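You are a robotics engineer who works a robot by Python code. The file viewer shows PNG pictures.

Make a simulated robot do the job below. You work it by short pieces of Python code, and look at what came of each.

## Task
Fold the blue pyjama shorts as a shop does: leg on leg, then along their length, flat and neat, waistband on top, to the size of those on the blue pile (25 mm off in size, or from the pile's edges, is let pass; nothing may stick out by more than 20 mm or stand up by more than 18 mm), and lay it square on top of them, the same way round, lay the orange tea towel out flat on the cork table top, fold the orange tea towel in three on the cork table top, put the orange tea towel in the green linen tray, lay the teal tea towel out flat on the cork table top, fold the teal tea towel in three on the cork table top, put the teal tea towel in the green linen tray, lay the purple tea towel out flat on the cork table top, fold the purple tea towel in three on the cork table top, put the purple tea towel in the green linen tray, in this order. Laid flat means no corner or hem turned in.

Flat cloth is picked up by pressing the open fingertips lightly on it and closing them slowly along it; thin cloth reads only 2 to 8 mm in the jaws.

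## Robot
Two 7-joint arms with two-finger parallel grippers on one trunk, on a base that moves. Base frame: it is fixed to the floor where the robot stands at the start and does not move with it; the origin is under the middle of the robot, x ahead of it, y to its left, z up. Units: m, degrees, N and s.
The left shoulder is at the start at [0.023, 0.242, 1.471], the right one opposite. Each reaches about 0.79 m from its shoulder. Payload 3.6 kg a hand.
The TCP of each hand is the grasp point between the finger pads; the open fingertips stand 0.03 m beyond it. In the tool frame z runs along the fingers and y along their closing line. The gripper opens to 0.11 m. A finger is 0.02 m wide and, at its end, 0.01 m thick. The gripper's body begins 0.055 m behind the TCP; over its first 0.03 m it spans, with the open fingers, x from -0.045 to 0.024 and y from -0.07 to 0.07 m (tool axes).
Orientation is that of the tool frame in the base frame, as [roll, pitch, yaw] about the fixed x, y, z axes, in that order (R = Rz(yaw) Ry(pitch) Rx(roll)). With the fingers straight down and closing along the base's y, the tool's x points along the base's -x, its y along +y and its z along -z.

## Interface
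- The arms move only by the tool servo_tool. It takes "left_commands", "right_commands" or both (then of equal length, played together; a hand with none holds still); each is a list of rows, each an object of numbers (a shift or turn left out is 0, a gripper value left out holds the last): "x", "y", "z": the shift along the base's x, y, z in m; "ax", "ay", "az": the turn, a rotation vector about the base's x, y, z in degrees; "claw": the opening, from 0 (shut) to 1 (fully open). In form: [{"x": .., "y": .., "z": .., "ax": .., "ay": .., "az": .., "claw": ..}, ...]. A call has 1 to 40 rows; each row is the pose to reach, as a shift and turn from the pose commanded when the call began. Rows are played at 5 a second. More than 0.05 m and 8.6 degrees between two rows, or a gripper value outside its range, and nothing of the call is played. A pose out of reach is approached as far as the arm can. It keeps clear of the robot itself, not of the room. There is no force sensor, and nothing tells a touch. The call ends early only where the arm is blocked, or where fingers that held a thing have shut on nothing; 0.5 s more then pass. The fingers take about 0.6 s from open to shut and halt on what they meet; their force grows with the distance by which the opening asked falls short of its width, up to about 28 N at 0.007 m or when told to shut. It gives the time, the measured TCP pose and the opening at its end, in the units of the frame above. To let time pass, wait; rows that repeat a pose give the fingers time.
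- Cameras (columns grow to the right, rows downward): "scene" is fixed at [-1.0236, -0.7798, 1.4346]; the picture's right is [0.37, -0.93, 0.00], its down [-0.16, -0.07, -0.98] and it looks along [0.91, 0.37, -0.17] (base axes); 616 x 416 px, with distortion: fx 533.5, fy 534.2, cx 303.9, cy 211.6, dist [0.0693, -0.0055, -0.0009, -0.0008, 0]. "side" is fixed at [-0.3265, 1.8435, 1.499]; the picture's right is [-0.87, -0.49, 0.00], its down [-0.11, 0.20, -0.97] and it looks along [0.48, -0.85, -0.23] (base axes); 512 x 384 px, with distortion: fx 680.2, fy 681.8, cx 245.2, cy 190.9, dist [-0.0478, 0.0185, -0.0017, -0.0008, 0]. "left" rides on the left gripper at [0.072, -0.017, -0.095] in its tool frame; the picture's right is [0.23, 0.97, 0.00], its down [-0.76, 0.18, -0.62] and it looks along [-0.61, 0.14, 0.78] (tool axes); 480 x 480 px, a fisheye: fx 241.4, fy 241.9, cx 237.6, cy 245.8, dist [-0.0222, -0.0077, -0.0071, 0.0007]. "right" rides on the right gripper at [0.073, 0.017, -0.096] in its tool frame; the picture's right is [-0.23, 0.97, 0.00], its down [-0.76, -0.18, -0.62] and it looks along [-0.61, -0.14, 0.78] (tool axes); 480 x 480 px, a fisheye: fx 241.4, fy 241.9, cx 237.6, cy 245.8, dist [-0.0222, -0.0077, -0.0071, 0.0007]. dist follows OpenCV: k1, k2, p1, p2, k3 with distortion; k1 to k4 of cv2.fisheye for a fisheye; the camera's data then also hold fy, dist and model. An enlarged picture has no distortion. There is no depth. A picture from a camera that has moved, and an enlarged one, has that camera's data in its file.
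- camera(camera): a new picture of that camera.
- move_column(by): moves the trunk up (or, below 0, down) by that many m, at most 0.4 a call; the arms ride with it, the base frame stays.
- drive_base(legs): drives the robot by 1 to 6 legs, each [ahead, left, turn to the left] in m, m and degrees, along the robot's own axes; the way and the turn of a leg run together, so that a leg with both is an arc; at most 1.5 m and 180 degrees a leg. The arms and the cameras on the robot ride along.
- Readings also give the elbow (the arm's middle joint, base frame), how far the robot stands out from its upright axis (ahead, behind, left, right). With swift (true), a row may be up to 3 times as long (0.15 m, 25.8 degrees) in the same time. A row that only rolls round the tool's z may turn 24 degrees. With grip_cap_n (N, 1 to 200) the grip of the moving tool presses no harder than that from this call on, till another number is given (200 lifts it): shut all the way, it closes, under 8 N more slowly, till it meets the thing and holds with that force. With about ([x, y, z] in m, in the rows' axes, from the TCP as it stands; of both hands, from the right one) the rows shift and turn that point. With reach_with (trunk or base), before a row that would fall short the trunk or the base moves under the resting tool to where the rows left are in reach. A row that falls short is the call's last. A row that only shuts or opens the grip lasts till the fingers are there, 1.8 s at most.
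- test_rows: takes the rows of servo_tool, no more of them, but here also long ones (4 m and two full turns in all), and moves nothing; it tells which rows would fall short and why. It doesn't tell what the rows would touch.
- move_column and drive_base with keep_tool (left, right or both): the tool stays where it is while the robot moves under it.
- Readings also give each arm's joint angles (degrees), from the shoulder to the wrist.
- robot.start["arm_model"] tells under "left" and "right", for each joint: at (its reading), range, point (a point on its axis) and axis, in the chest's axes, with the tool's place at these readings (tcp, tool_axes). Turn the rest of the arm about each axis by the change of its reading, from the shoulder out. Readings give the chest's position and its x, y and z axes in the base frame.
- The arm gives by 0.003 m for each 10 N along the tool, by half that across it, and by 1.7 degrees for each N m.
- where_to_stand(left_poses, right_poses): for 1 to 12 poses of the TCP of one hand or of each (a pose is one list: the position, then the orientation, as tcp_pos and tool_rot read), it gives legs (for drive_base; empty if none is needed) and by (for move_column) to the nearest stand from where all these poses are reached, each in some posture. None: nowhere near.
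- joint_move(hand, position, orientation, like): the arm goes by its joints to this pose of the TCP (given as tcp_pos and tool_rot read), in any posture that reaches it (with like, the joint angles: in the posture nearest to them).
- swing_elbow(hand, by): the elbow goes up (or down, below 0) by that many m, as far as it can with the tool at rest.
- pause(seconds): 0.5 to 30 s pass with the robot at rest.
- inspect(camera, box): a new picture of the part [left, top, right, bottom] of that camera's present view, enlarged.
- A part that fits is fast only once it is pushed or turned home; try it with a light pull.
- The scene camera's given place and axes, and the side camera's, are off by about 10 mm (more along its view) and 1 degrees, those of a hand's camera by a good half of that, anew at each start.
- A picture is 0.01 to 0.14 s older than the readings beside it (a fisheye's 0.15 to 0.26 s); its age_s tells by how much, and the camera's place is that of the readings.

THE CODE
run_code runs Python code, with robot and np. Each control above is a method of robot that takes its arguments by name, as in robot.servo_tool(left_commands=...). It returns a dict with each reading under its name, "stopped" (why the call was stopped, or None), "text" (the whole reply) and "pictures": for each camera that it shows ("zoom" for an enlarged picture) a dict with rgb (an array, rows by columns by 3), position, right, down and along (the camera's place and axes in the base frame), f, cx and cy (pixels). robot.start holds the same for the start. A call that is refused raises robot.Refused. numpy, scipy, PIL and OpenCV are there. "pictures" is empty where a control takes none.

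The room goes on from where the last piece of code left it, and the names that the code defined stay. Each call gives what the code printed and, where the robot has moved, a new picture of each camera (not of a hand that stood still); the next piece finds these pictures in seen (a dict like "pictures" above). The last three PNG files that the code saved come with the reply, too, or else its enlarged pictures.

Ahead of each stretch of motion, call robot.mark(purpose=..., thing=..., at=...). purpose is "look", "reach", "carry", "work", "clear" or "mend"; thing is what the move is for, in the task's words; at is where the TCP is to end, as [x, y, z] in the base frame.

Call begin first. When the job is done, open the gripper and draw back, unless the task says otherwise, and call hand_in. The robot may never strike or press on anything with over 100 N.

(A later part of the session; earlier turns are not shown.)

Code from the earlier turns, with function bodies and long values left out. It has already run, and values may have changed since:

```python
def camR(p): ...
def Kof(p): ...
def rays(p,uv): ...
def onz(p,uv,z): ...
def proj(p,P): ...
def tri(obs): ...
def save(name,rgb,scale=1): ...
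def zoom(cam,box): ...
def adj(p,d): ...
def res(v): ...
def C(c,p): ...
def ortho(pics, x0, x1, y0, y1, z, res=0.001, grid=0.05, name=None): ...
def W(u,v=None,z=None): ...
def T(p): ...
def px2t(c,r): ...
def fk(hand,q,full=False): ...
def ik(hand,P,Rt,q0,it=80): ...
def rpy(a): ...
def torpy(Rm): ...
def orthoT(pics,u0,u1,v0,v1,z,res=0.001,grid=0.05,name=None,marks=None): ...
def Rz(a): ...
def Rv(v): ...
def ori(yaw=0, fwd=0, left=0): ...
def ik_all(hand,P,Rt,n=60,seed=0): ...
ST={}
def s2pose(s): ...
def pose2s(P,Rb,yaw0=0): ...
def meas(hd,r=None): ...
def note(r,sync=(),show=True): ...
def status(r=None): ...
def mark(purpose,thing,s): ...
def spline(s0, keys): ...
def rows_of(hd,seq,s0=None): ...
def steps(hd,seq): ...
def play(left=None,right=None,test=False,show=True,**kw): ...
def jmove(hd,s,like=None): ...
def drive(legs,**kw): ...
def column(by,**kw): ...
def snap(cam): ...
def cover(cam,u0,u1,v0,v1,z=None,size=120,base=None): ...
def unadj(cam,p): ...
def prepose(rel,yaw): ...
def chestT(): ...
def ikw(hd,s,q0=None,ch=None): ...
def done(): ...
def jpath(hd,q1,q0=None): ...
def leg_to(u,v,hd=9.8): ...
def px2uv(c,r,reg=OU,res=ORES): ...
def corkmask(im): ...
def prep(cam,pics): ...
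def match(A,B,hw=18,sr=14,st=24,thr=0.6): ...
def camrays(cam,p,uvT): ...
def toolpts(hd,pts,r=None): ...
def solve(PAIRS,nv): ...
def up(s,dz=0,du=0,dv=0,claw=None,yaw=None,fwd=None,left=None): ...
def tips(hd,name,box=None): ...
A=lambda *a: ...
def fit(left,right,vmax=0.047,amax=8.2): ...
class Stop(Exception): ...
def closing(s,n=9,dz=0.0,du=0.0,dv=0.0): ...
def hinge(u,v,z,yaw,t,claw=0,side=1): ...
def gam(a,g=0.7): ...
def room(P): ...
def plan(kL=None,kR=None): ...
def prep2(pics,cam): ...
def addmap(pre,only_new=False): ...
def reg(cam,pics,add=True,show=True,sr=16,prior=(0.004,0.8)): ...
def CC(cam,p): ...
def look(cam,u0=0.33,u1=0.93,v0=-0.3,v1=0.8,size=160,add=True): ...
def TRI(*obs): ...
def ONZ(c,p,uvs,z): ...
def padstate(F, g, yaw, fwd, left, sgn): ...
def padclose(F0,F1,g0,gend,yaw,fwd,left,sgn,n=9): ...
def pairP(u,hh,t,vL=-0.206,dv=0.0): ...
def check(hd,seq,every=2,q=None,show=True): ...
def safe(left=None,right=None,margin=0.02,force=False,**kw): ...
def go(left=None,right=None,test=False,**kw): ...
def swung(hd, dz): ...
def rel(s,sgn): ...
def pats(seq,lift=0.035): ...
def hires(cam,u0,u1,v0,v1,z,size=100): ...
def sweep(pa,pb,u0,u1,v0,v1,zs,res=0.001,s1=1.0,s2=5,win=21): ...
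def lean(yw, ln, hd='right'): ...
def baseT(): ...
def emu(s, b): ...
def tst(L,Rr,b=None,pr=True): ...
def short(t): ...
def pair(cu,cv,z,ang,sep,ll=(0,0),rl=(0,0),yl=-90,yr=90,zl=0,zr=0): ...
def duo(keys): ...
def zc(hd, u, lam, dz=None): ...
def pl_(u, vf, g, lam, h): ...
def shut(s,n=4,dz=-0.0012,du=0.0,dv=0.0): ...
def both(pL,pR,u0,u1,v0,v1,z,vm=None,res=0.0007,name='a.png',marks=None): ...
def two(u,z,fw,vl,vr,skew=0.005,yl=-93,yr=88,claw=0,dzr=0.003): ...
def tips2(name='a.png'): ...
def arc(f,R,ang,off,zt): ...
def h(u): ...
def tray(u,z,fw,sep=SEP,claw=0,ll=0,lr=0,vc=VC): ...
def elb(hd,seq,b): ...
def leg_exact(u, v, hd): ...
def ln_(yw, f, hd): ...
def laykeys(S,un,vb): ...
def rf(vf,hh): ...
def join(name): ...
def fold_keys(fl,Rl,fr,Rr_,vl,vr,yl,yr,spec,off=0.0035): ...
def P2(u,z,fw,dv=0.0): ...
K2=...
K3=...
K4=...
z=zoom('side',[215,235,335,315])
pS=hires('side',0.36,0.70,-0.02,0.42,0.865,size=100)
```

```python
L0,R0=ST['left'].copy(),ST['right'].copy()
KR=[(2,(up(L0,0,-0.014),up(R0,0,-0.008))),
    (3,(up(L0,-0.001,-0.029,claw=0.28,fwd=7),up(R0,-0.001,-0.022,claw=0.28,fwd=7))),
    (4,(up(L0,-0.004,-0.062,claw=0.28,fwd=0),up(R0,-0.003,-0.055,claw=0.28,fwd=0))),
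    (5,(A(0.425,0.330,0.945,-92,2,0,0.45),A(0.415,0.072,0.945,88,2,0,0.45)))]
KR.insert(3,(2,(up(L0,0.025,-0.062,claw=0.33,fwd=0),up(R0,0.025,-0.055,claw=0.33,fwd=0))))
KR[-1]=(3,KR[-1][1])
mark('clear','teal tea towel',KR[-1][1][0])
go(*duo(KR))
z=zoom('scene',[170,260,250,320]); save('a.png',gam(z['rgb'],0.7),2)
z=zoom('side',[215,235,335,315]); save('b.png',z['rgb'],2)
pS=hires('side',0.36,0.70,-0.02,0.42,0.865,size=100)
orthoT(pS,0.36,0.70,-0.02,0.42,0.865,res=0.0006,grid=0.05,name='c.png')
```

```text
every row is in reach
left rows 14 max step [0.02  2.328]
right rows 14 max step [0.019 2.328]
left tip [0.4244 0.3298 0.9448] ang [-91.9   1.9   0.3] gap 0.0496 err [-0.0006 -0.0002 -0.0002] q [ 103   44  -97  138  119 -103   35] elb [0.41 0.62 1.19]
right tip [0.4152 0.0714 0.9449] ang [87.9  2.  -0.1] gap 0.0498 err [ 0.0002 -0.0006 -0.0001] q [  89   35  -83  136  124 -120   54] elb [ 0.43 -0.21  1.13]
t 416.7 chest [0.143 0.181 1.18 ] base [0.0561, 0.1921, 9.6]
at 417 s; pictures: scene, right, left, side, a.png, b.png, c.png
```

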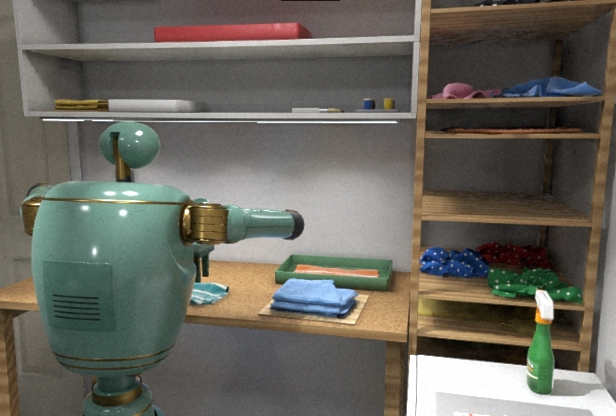

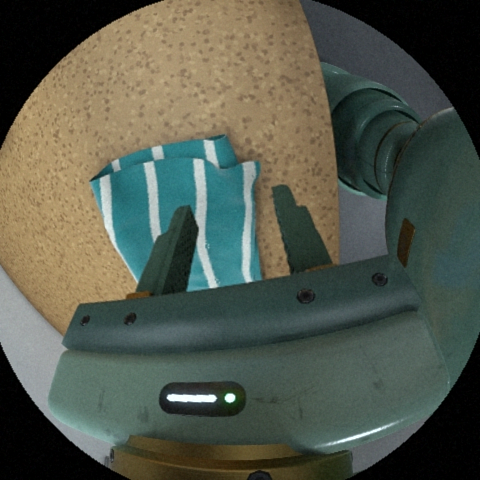

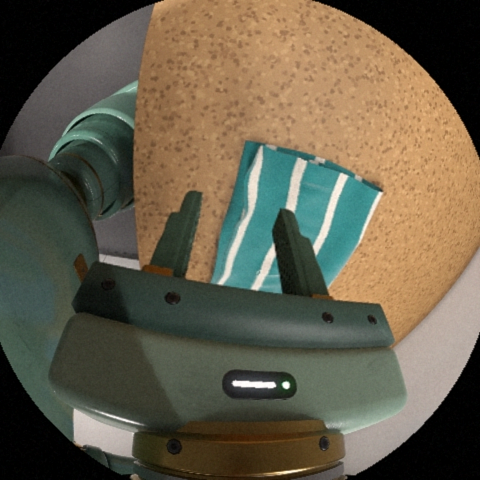

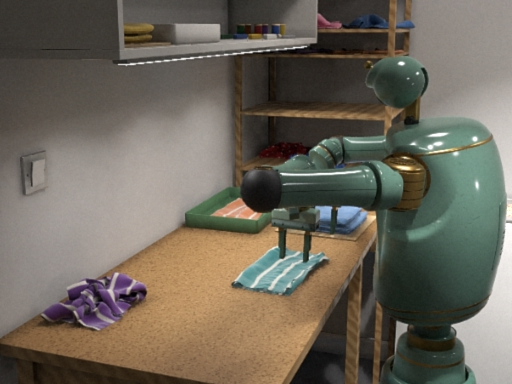

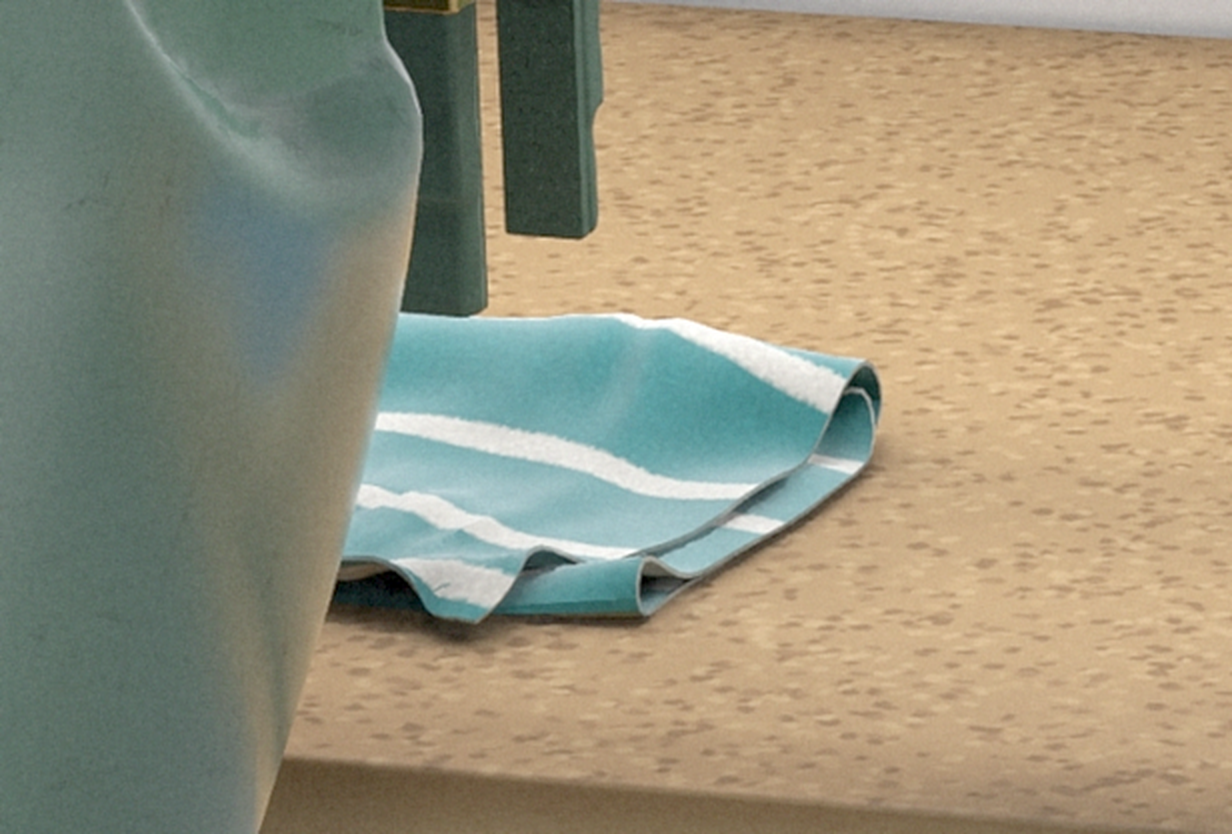

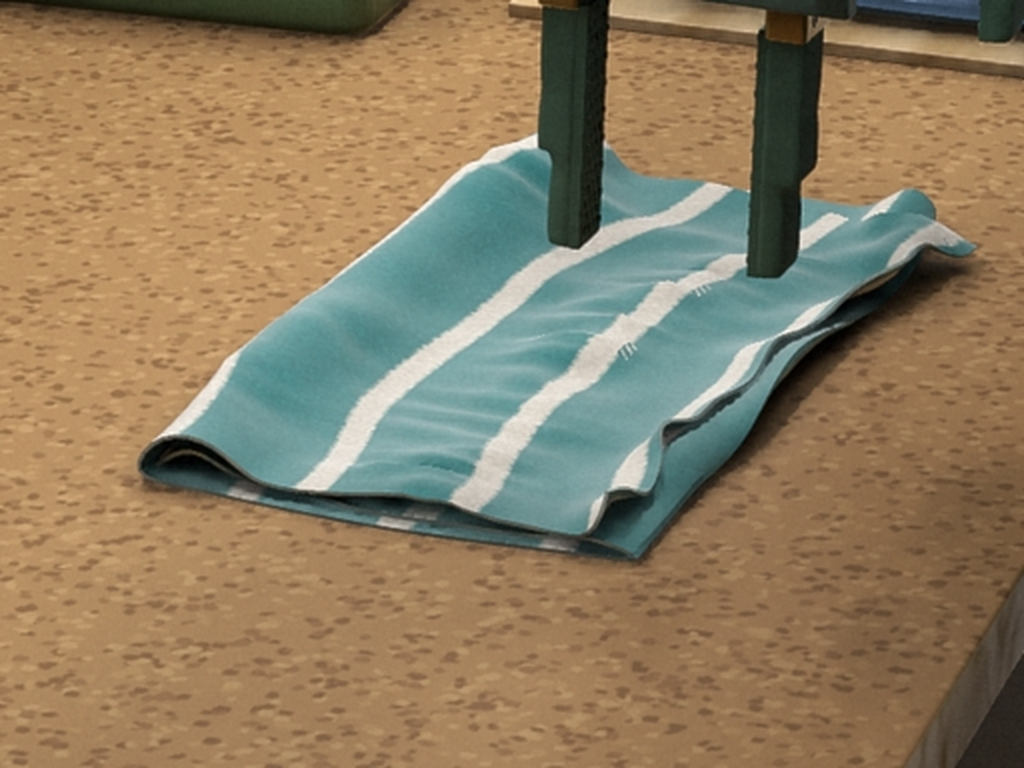

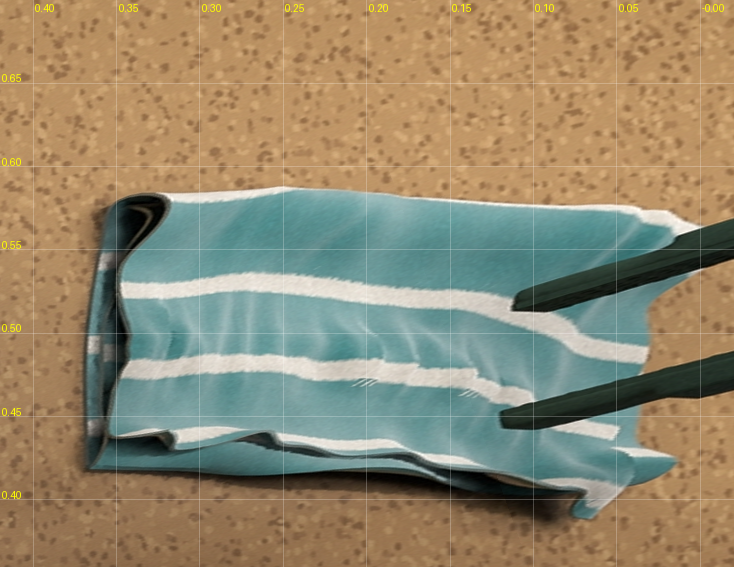

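```python
pL=look('left',0.33,0.70,0.15,0.55); pR=look('right',0.33,0.70,-0.12,0.25)
pL=hires('left',0.36,0.64,0.18,0.42,0.866); pR=hires('right',0.36,0.64,-0.02,0.22,0.866)
both(pL,pR,0.35,0.64,-0.02,0.42,0.866,res=0.0005,name='a.png')
z=zoom('right',[80,110,300,300]); save('b.png',z['rgb'],2)
z=zoom('left',[190,120,400,300]); save('c.png',z['rgb'],2)
```

```text
left reg n 330 med 0.09 mm; rot [-0.19  0.62 -0.05] true-told tip mm [-5.6  0.3 -0.1]
right reg n 263 med 0.12 mm; rot [0.08 0.77 0.34] true-told tip mm [-5.3 -1.2 -1.6]
at 417 s; pictures: a.png, b.png, c.png
```

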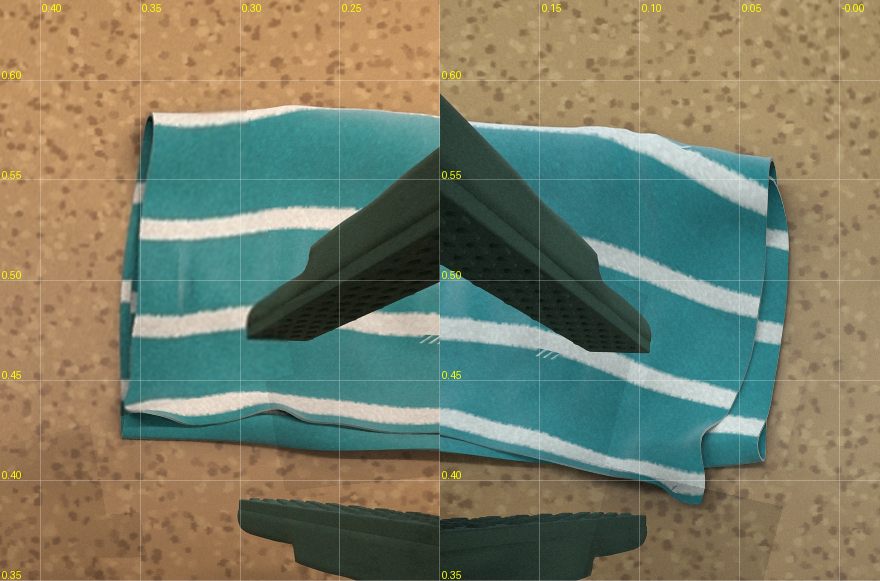

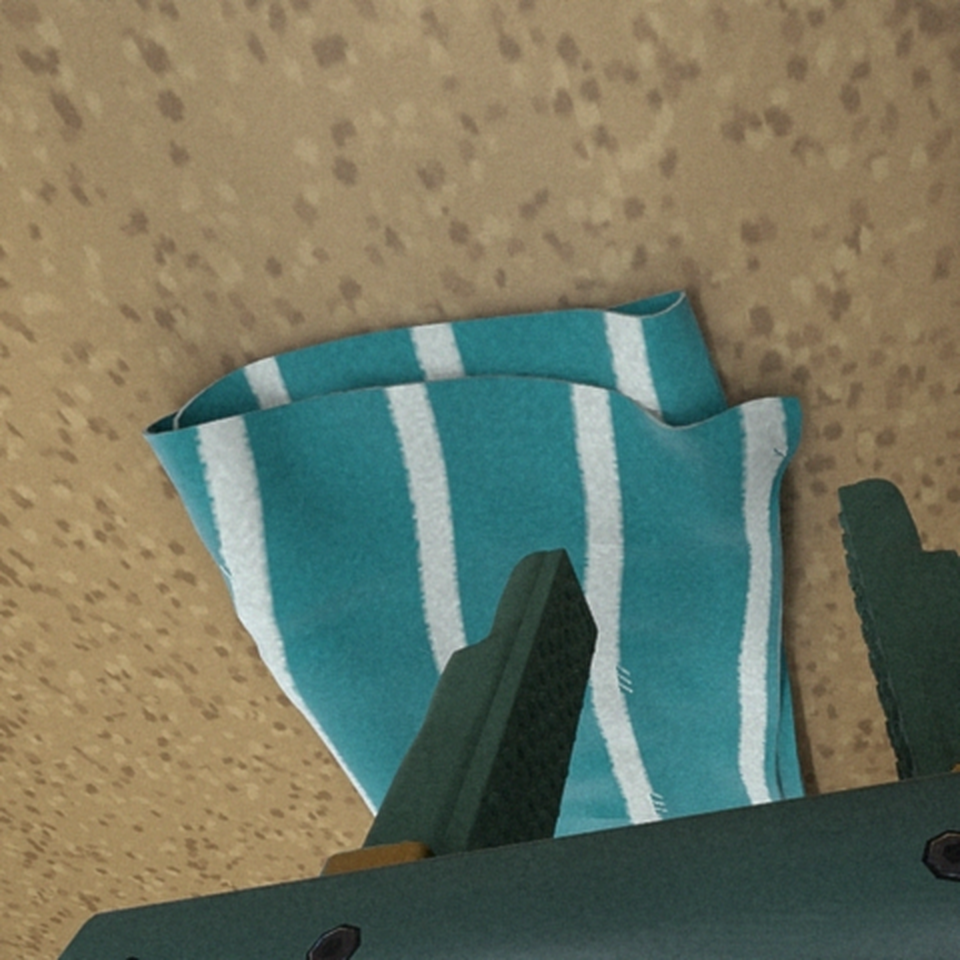

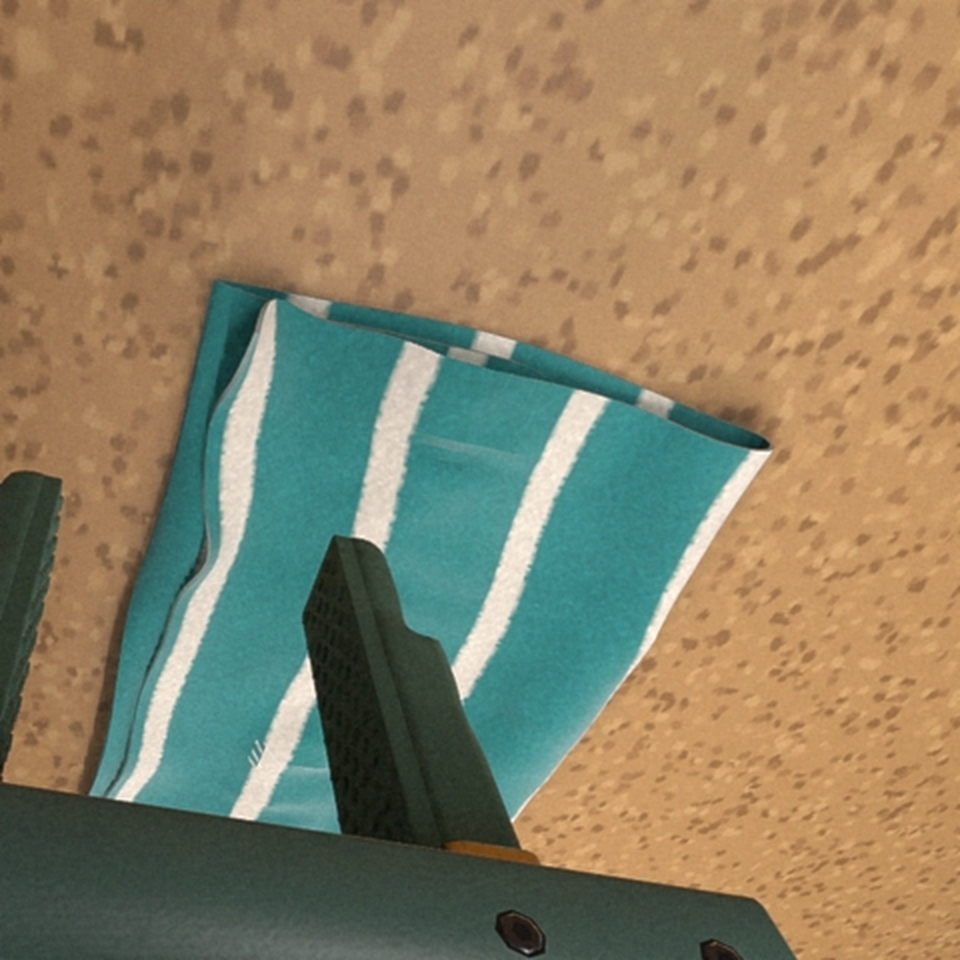

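```python
s1=A(0.3955,0.080,0.8632,88,-2,0,0.0)
mark('work','teal tea towel',up(s1,0,0.005,-0.028))
go(None,[(4,up(s1,0.022)),(3,s1)])
z=zoom('scene',[170,260,250,320]); save('a.png',gam(z['rgb'],0.7),2)
z=zoom('right',[150,120,310,260]); save('b.png',z['rgb'],2)
```

```text
every row is in reach
right rows 7 max step [0.018 1.326]
left tip [0.4245 0.3299 0.9452] ang [-91.9   2.    0.3] gap 0.0496 err [-0.0005 -0.0001  0.0002] q [ 103   44  -97  138  119 -103   35] elb [0.41 0.62 1.19]
right tip [0.3956 0.0798 0.8646] ang [87.8 -1.8 -0. ] gap 0.0 err [ 0.0001 -0.0002  0.0014] q [  74   34  -87  133  110 -118   50] elb [ 0.41 -0.21  1.06]
t 418.4 chest [0.143 0.181 1.18 ] base [0.0561, 0.1921, 9.6]
at 418 s; pictures: scene, right, side, a.png, b.png
```

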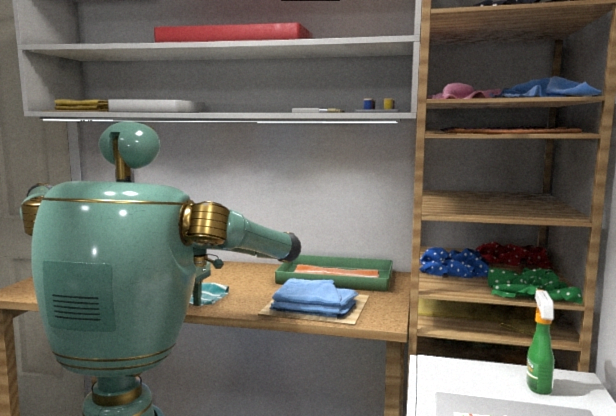

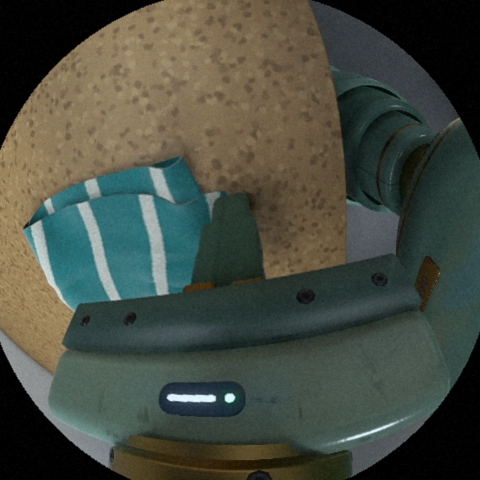

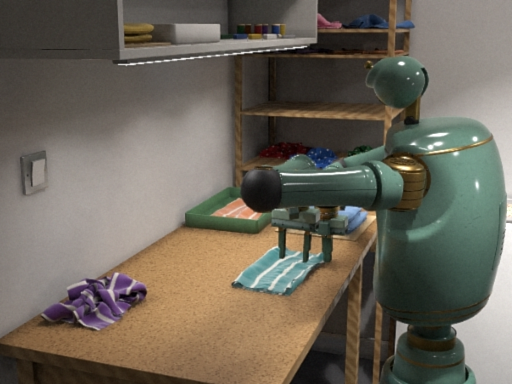

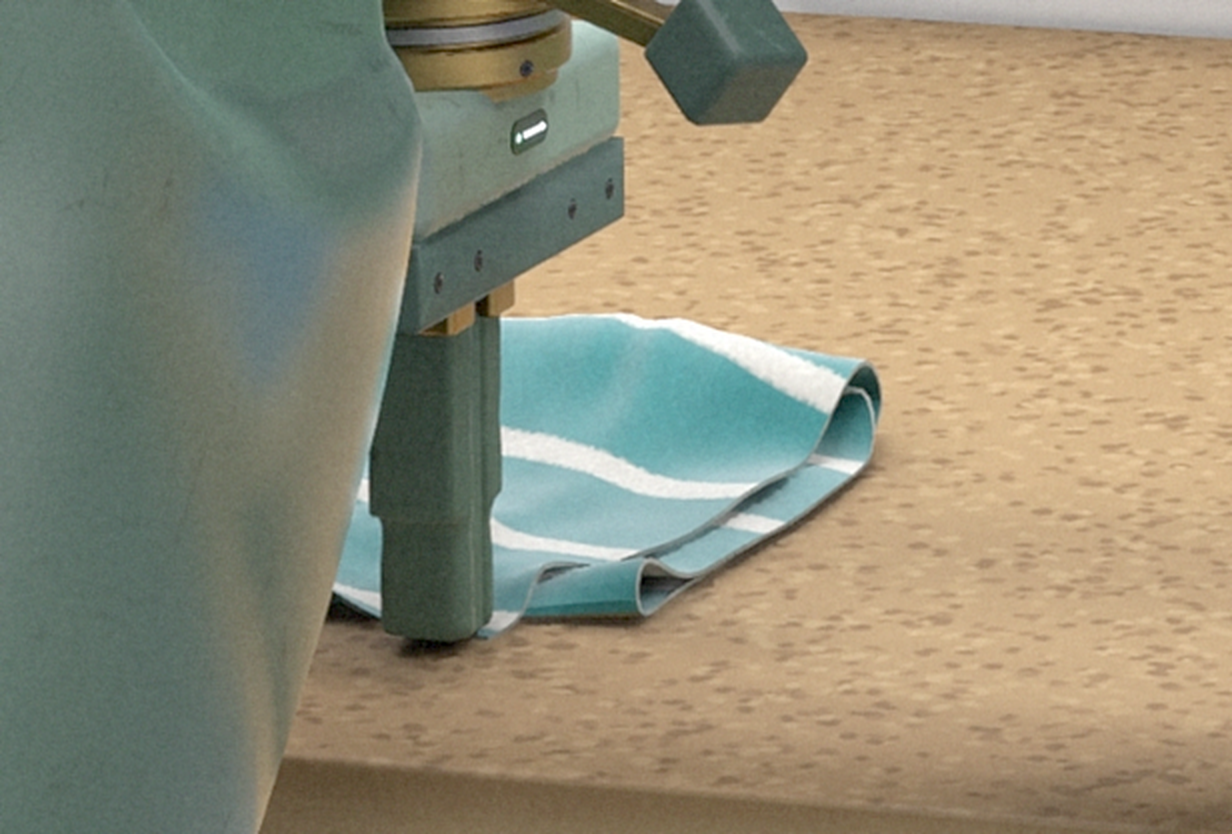

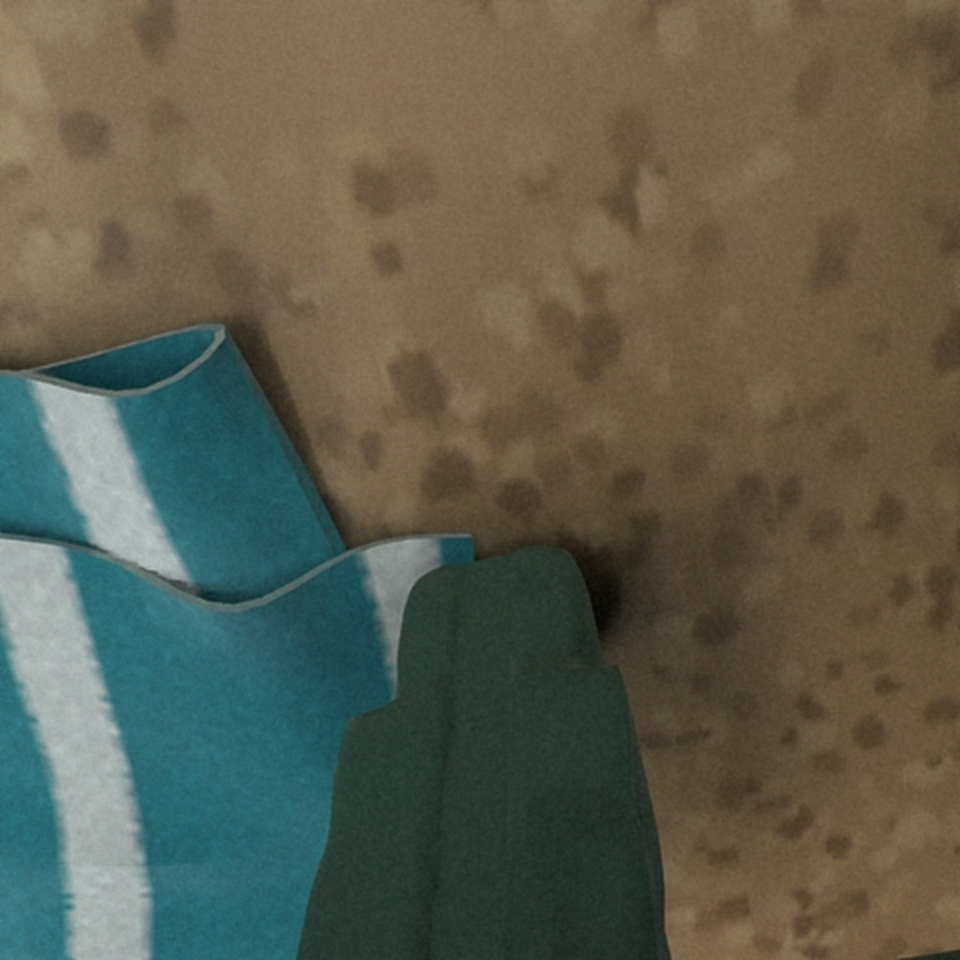

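```python
s2=up(s1,0,0.008,-0.029)
go(None,[(5,s2),(2,up(s2,0.025,-0.002)),(3,A(0.412,0.072,0.93,88,2,0,0.45))])
z=zoom('scene',[170,260,250,320]); save('b.png',gam(z['rgb'],0.7),2)
pR=look('right',0.33,0.70,-0.12,0.25)
pL=hires('left',0.36,0.64,0.18,0.42,0.868); pR=hires('right',0.36,0.64,-0.02,0.22,0.868)
both(pL,pR,0.35,0.64,-0.02,0.42,0.868,res=0.0005,name='a.png')
z=zoom('side',[215,235,335,315]); save('c.png',z['rgb'],2)
```

```text
every row is in reach
right rows 10 max step [0.019 1.784]
left tip [0.4249 0.33   0.9449] ang [-91.9   1.9   0.3] gap 0.0496 err [-0.0001  0.     -0.0001] q [ 103   44  -97  138  119 -103   35] elb [0.41 0.62 1.19]
right tip [0.4126 0.0716 0.9302] ang [87.9  2.2 -0.1] gap 0.0498 err [ 0.0006 -0.0004  0.0002] q [  86   35  -84  137  121 -120   54] elb [ 0.43 -0.22  1.12]
t 420.9 chest [0.143 0.181 1.18 ] base [0.0561, 0.1921, 9.6]
right reg n 240 med 0.12 mm; rot [0.01 0.64 0.35] true-told tip mm [-4.4 -0.4 -1. ]
at 421 s; pictures: scene, right, side, b.png, a.png, c.png
```

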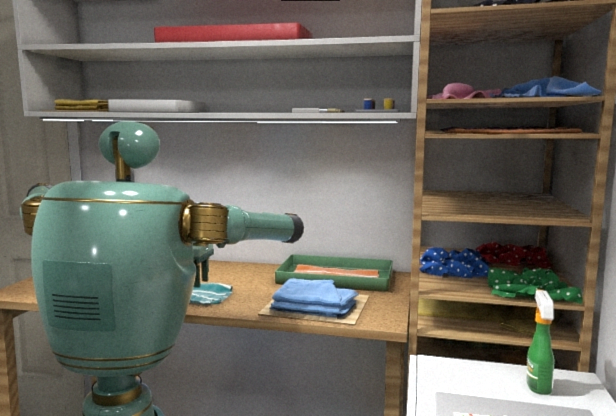

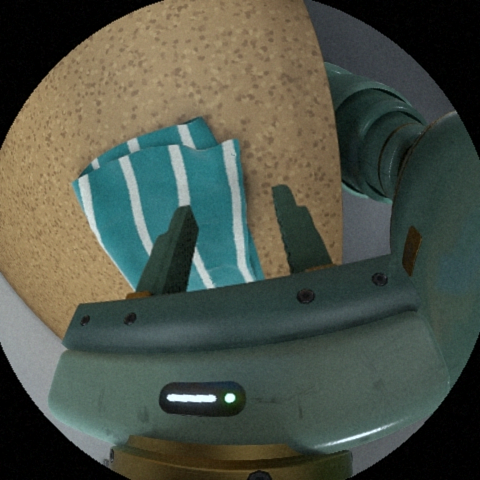

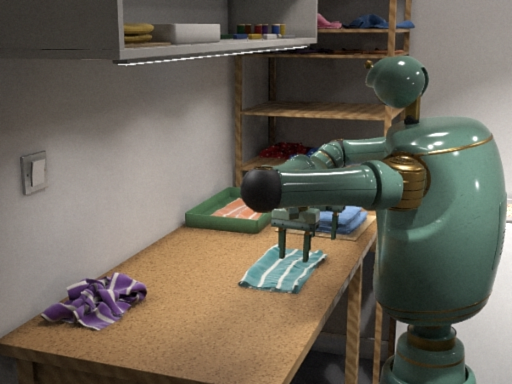

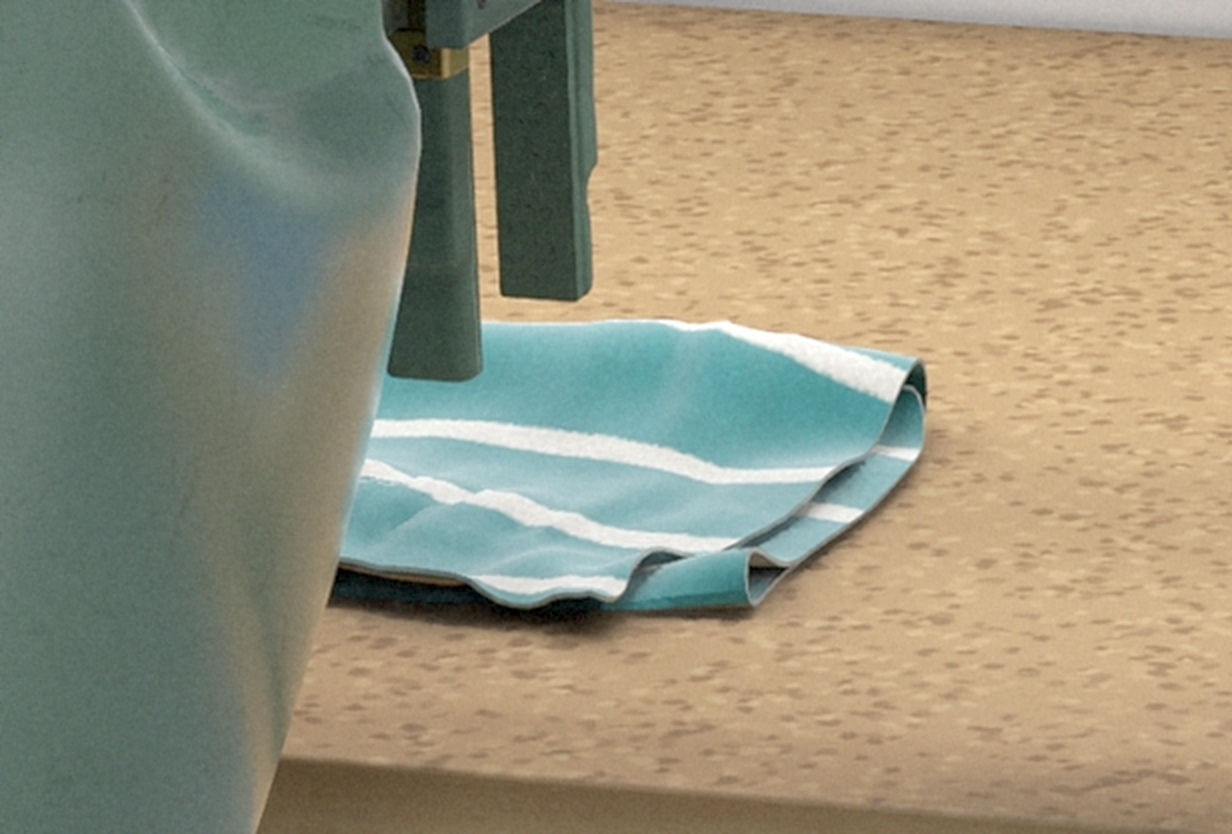

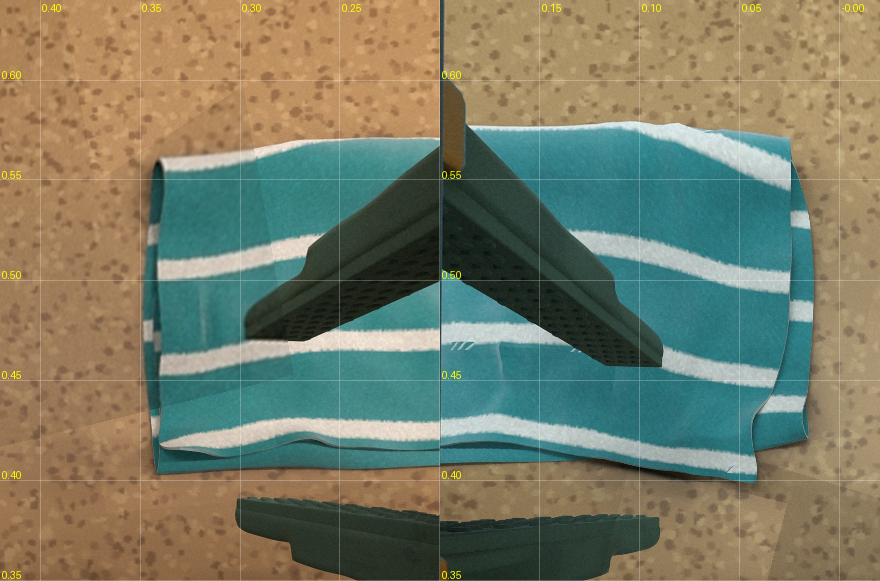

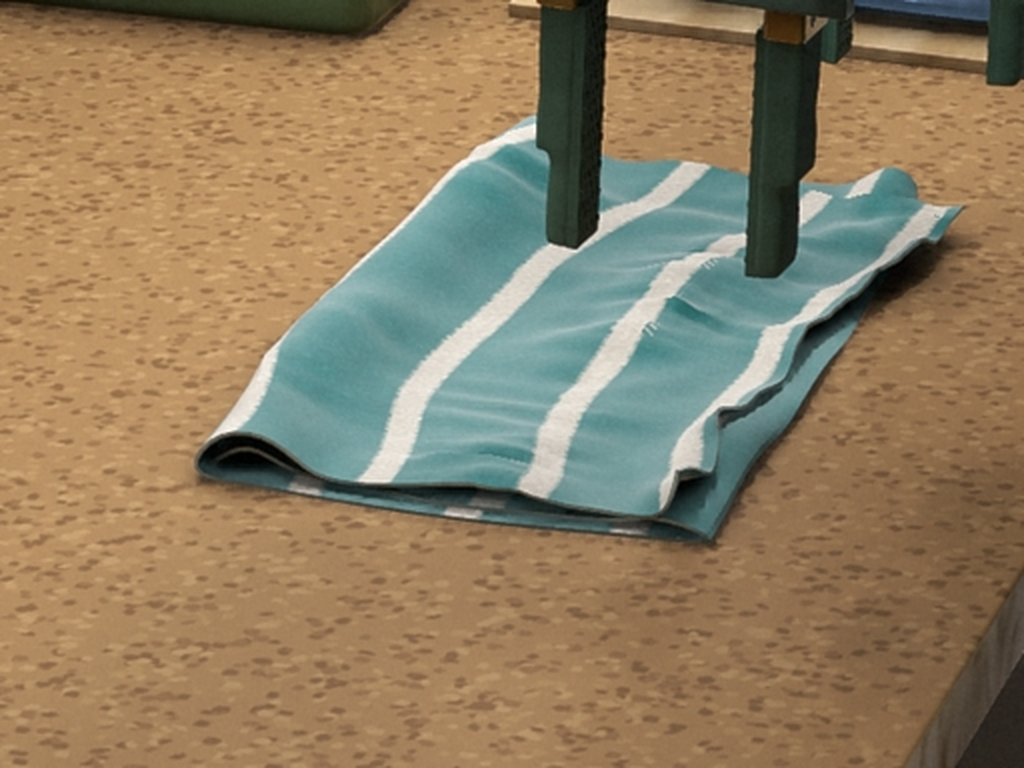

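```python
sL=A(0.4245,0.305,0.8615,-89,2,0,0.45); sR=A(0.4245,0.068,0.8645,91,2,0,0.45)
mark('reach','teal tea towel',sL)
go([(3,up(sL,0.025)),(3,sL)],[(3,up(sR,0.025)),(3,sR)])
z=zoom('scene',[170,260,250,320]); save('a.png',gam(z['rgb'],0.7),2)
z=zoom('side',[215,235,335,315]); save('b.png',z['rgb'],2)
```

```text
every row is in reach
left rows 6 max step [0.025 1.278]
right rows 6 max step [0.016 1.278]
left tip [0.4243 0.305  0.8619] ang [-88.8   1.8   0.3] gap 0.0496 err [-0.0002 -0.      0.0004] q [  89   37 -101  132  102 -100   39] elb [0.42 0.59 1.13]
right tip [0.4249 0.068  0.8651] ang [90.8  2.1 -0.1] gap 0.0498 err [0.0004 0.     0.0006] q [  73   36  -84  132  107 -120   43] elb [ 0.41 -0.22  1.06]
t 422.5 chest [0.143 0.181 1.18 ] base [0.0561, 0.1921, 9.6]
at 423 s; pictures: scene, right, left, side, a.png, b.png
```

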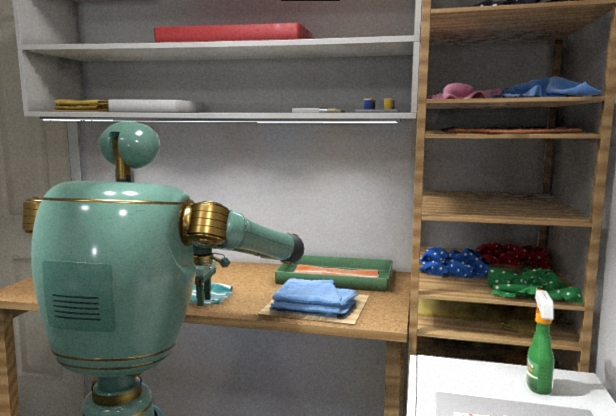

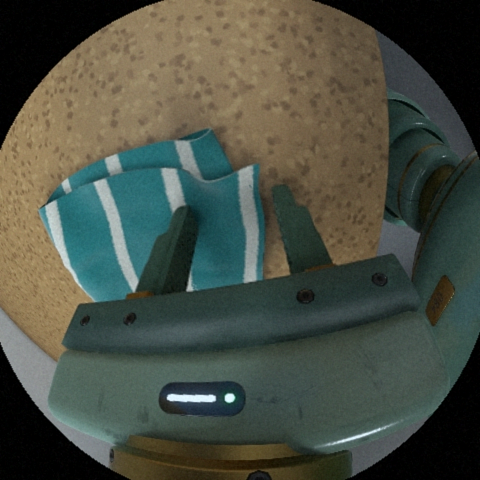

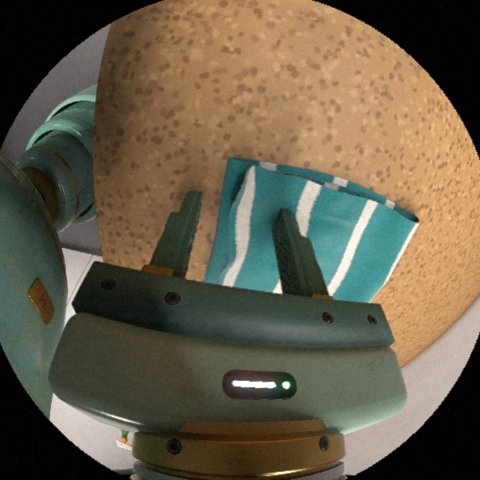

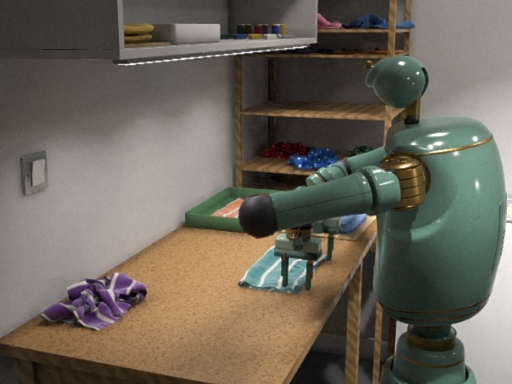

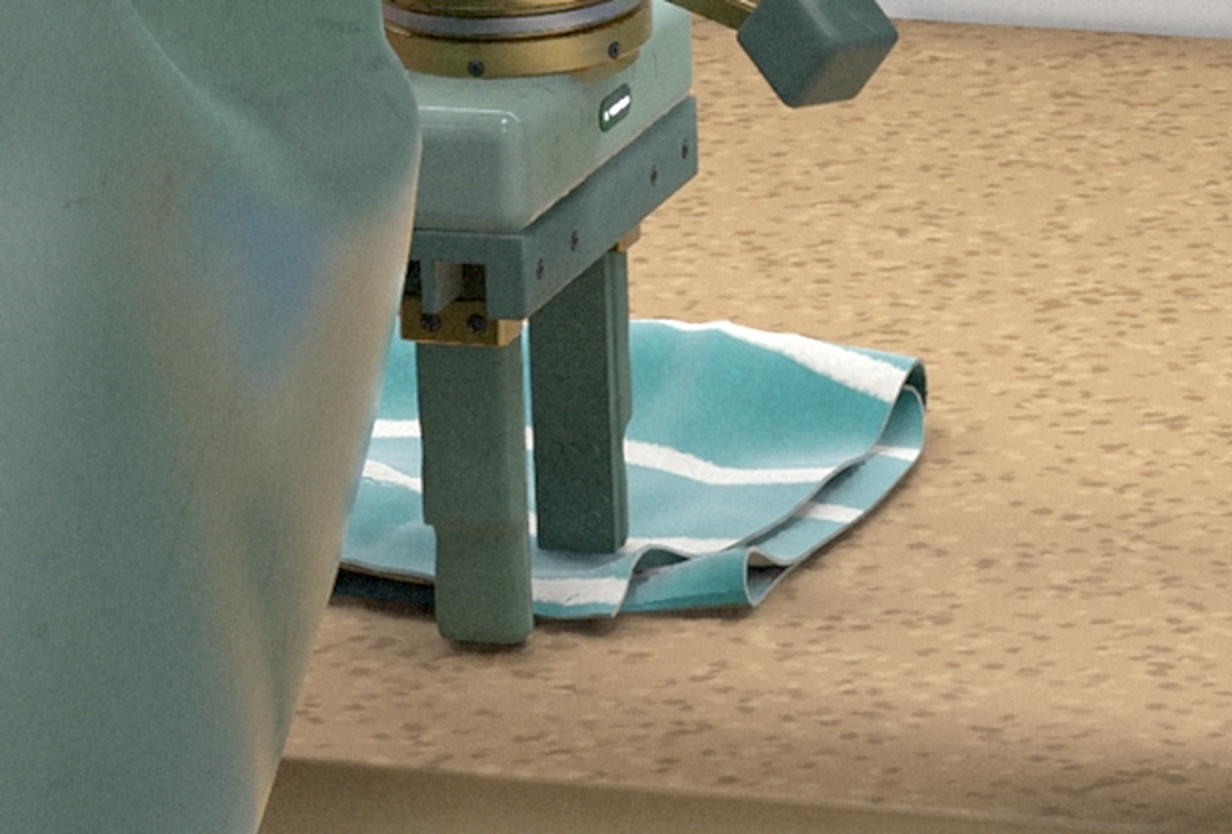

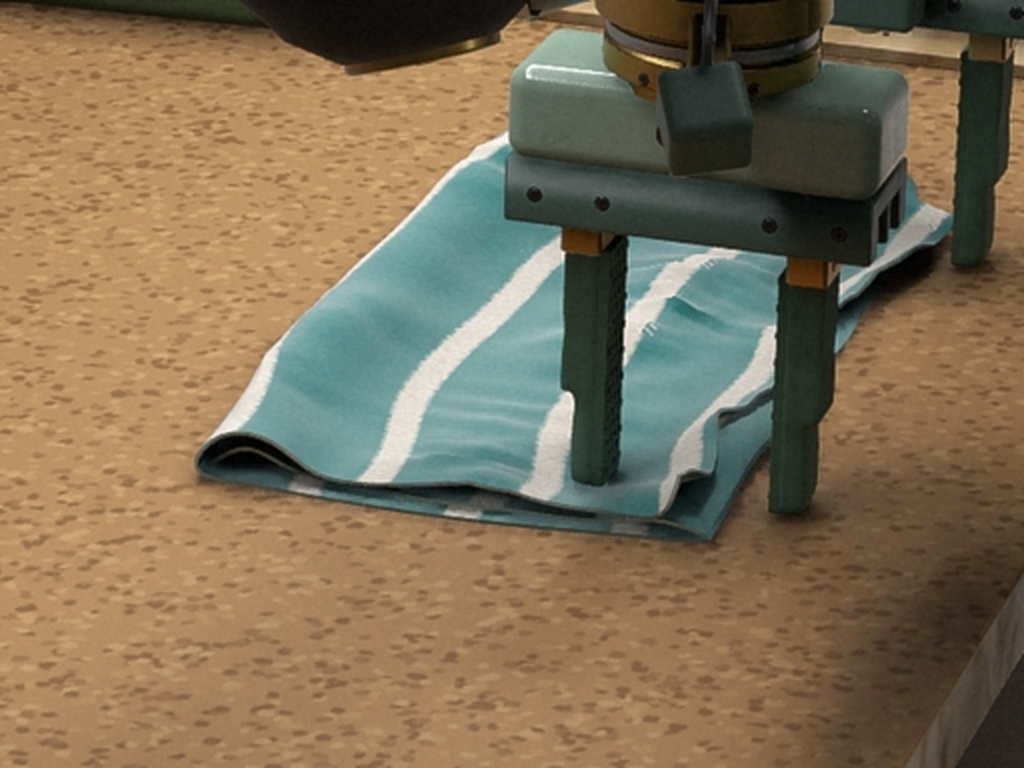

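```python
safe(shut(ST['left'],4,dz=-0.001,du=0.019),shut(ST['right'],4,dz=-0.001,du=0.019))
mark('carry','teal tea towel',up(ST['left'],0.045))
go([(3,up(ST['left'],0.045,0.003))],[(3,up(ST['right'],0.045,0.003))])
z=zoom('scene',[170,250,260,320]); save('a.png',gam(z['rgb'],0.7),2)
z=zoom('side',[215,225,345,315]); save('b.png',z['rgb'],2)
```

```text
every row is in reach
left rows 6 max step [0.005 0.   ]
right rows 6 max step [0.005 0.   ]
left tip [0.442  0.3047 0.8624] ang [-88.9   1.9  -0.1] gap 0.0038 err [-0.0015 -0.0003  0.0019] q [  89   38 -100  129  102  -99   35] elb [0.42 0.59 1.13]
right tip [0.4428 0.0685 0.8654] ang [91.   2.   0.2] gap 0.0032 err [-0.0007  0.0005  0.0019] q [  73   36  -82  128  107 -119   39] elb [ 0.41 -0.22  1.06]
t 429.0 chest [0.142 0.181 1.18 ] base [0.0561, 0.1921, 9.6]
every row is in reach
left rows 3 max step [0.019 0.   ]
right rows 3 max step [0.019 0.   ]
left tip [0.4461 0.3051 0.9055] ang [-88.8   2.   -0.2] gap 0.003 err [-0.0004  0.0001  0.    ] q [  96   38  -98  131  111 -101   36] elb [0.43 0.59 1.16]
right tip [0.4464 0.0679 0.9089] ang [91.   1.9  0.1] gap 0.0032 err [-0.0001 -0.0001  0.0004] q [  80   36  -81  130  117 -121   42] elb [ 0.42 -0.22  1.1 ]
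t 430.0 chest [0.143 0.181 1.18 ] base [0.0562, 0.1921, 9.6]
at 430 s; pictures: scene, right, left, side, a.png, b.png
```

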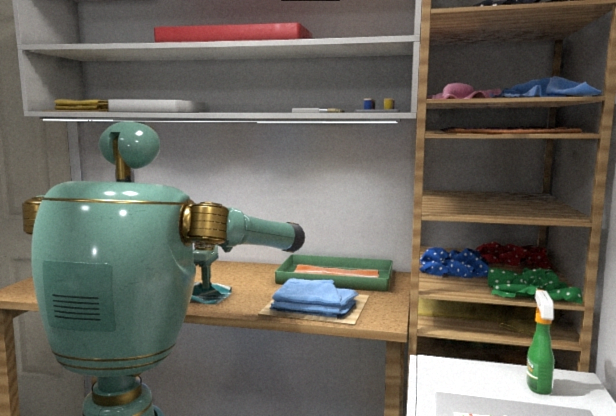

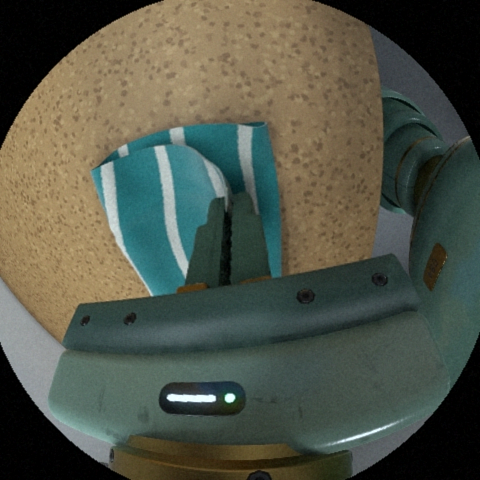

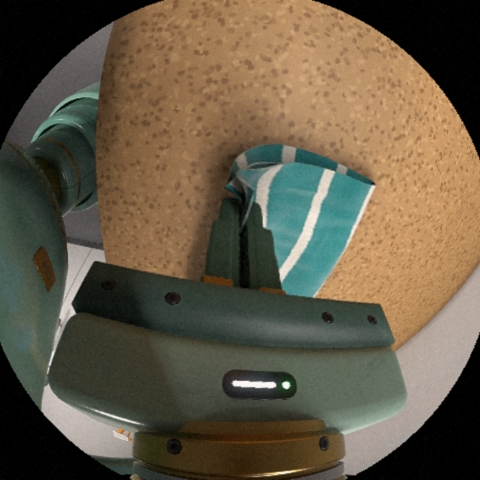

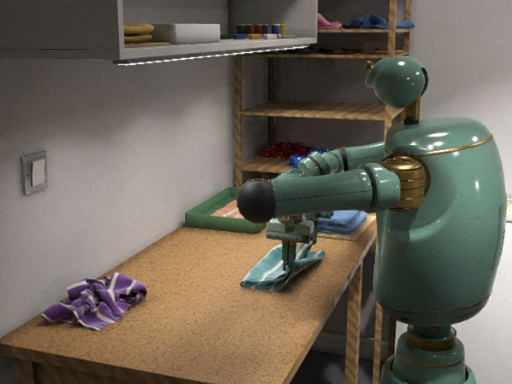

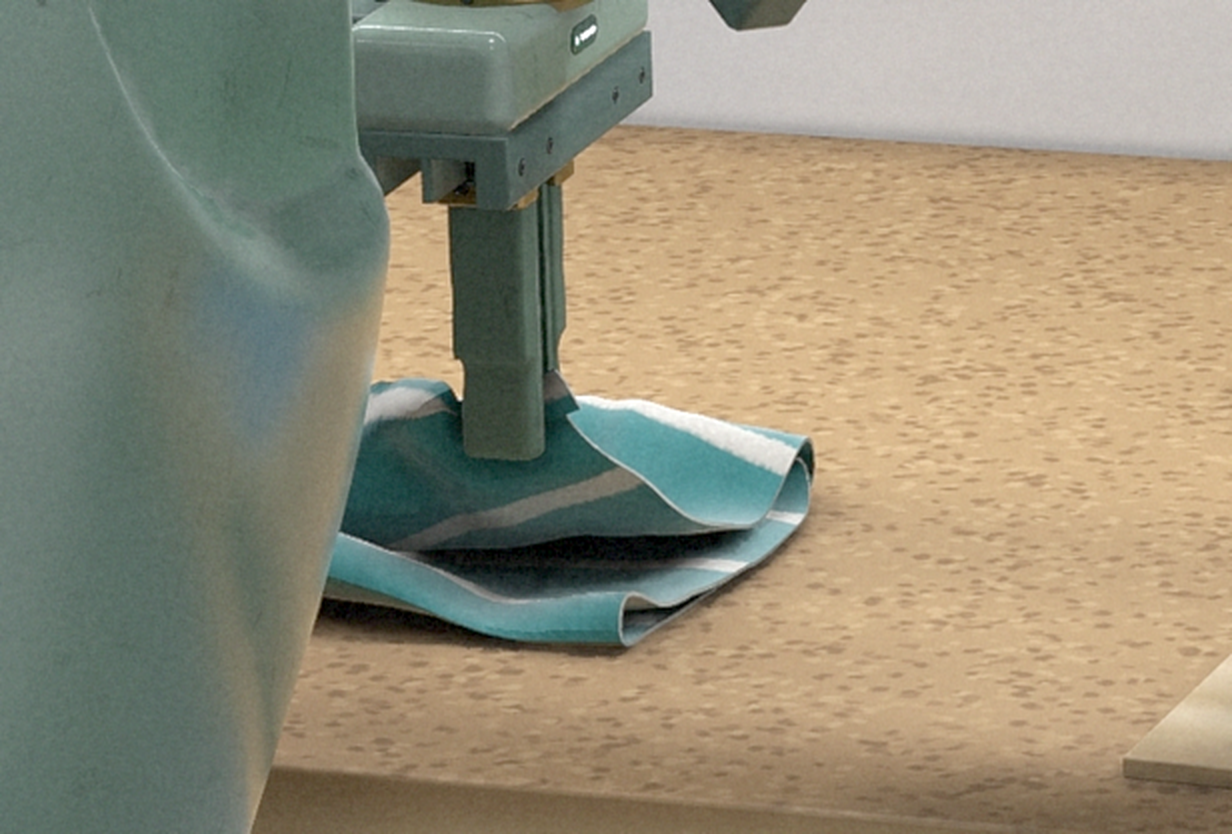

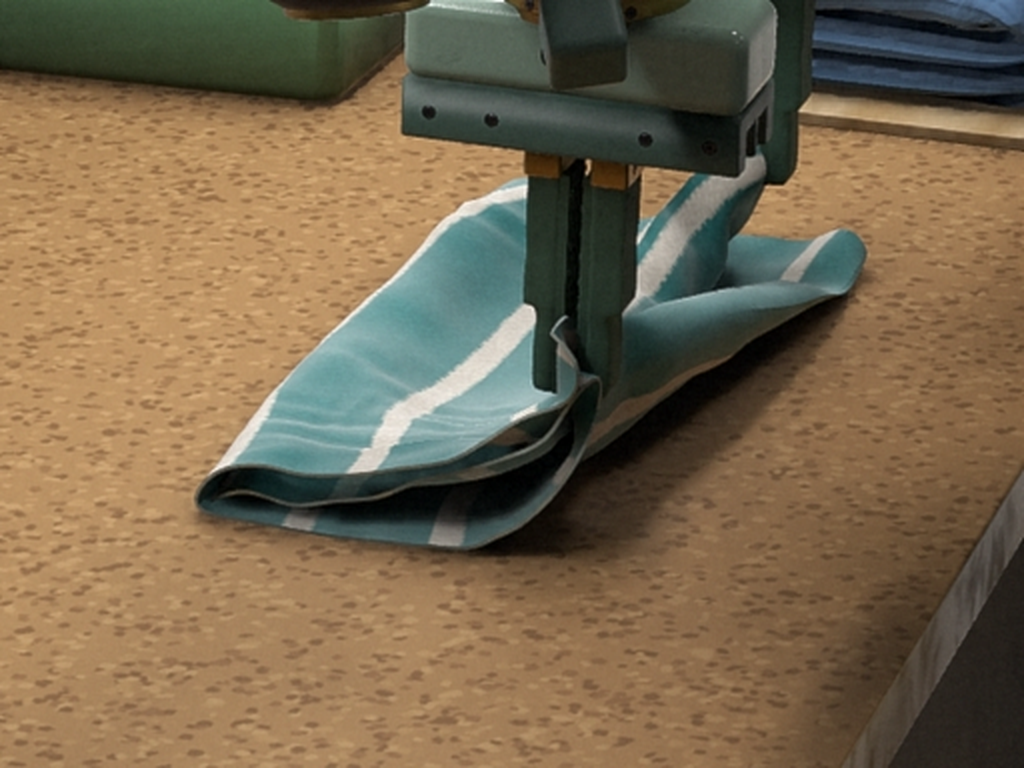

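```python
L0=ST['left'].copy()
mark('mend','teal tea towel',A(0.457,0.051,0.878,90,4,0,0))
go([(3,up(L0,-0.025)),(2,up(L0,-0.038,-0.002)),(3,up(L0,-0.038,-0.002))],[(3,A(0.482,0.055,0.945,90,4,0,0)),(2,A(0.467,0.051,0.912,90,4,0,0)),(3,A(0.458,0.050,0.879,90,4,0,0))])
z=zoom('scene',[170,260,250,320]); save('a.png',gam(z['rgb'],0.7),2)
z=zoom('side',[215,235,335,315]); save('b.png',z['rgb'],2)
z=zoom('right',[80,110,320,300]); save('c.png',z['rgb'],2)
```

```text
every row is in reach
left rows 8 max step [0.009 0.   ]
right rows 8 max step [0.022 0.944]
left tip [0.4443 0.3046 0.8682] ang [-88.8   2.   -0.2] gap 0.0032 err [-0.0002 -0.0004  0.0007] q [  91   38 -100  129  104  -99   35] elb [0.42 0.59 1.13]
right tip [0.4581 0.0491 0.8786] ang [89.8  3.9  0.2] gap 0.0032 err [ 0.0001 -0.0009 -0.0004] q [  74   39  -80  129  108 -120   37] elb [ 0.4  -0.24  1.07]
t 432.1 chest [0.143 0.181 1.179] base [0.0562, 0.1921, 9.6]
at 432 s; pictures: scene, right, left, side, a.png, b.png, c.png
```

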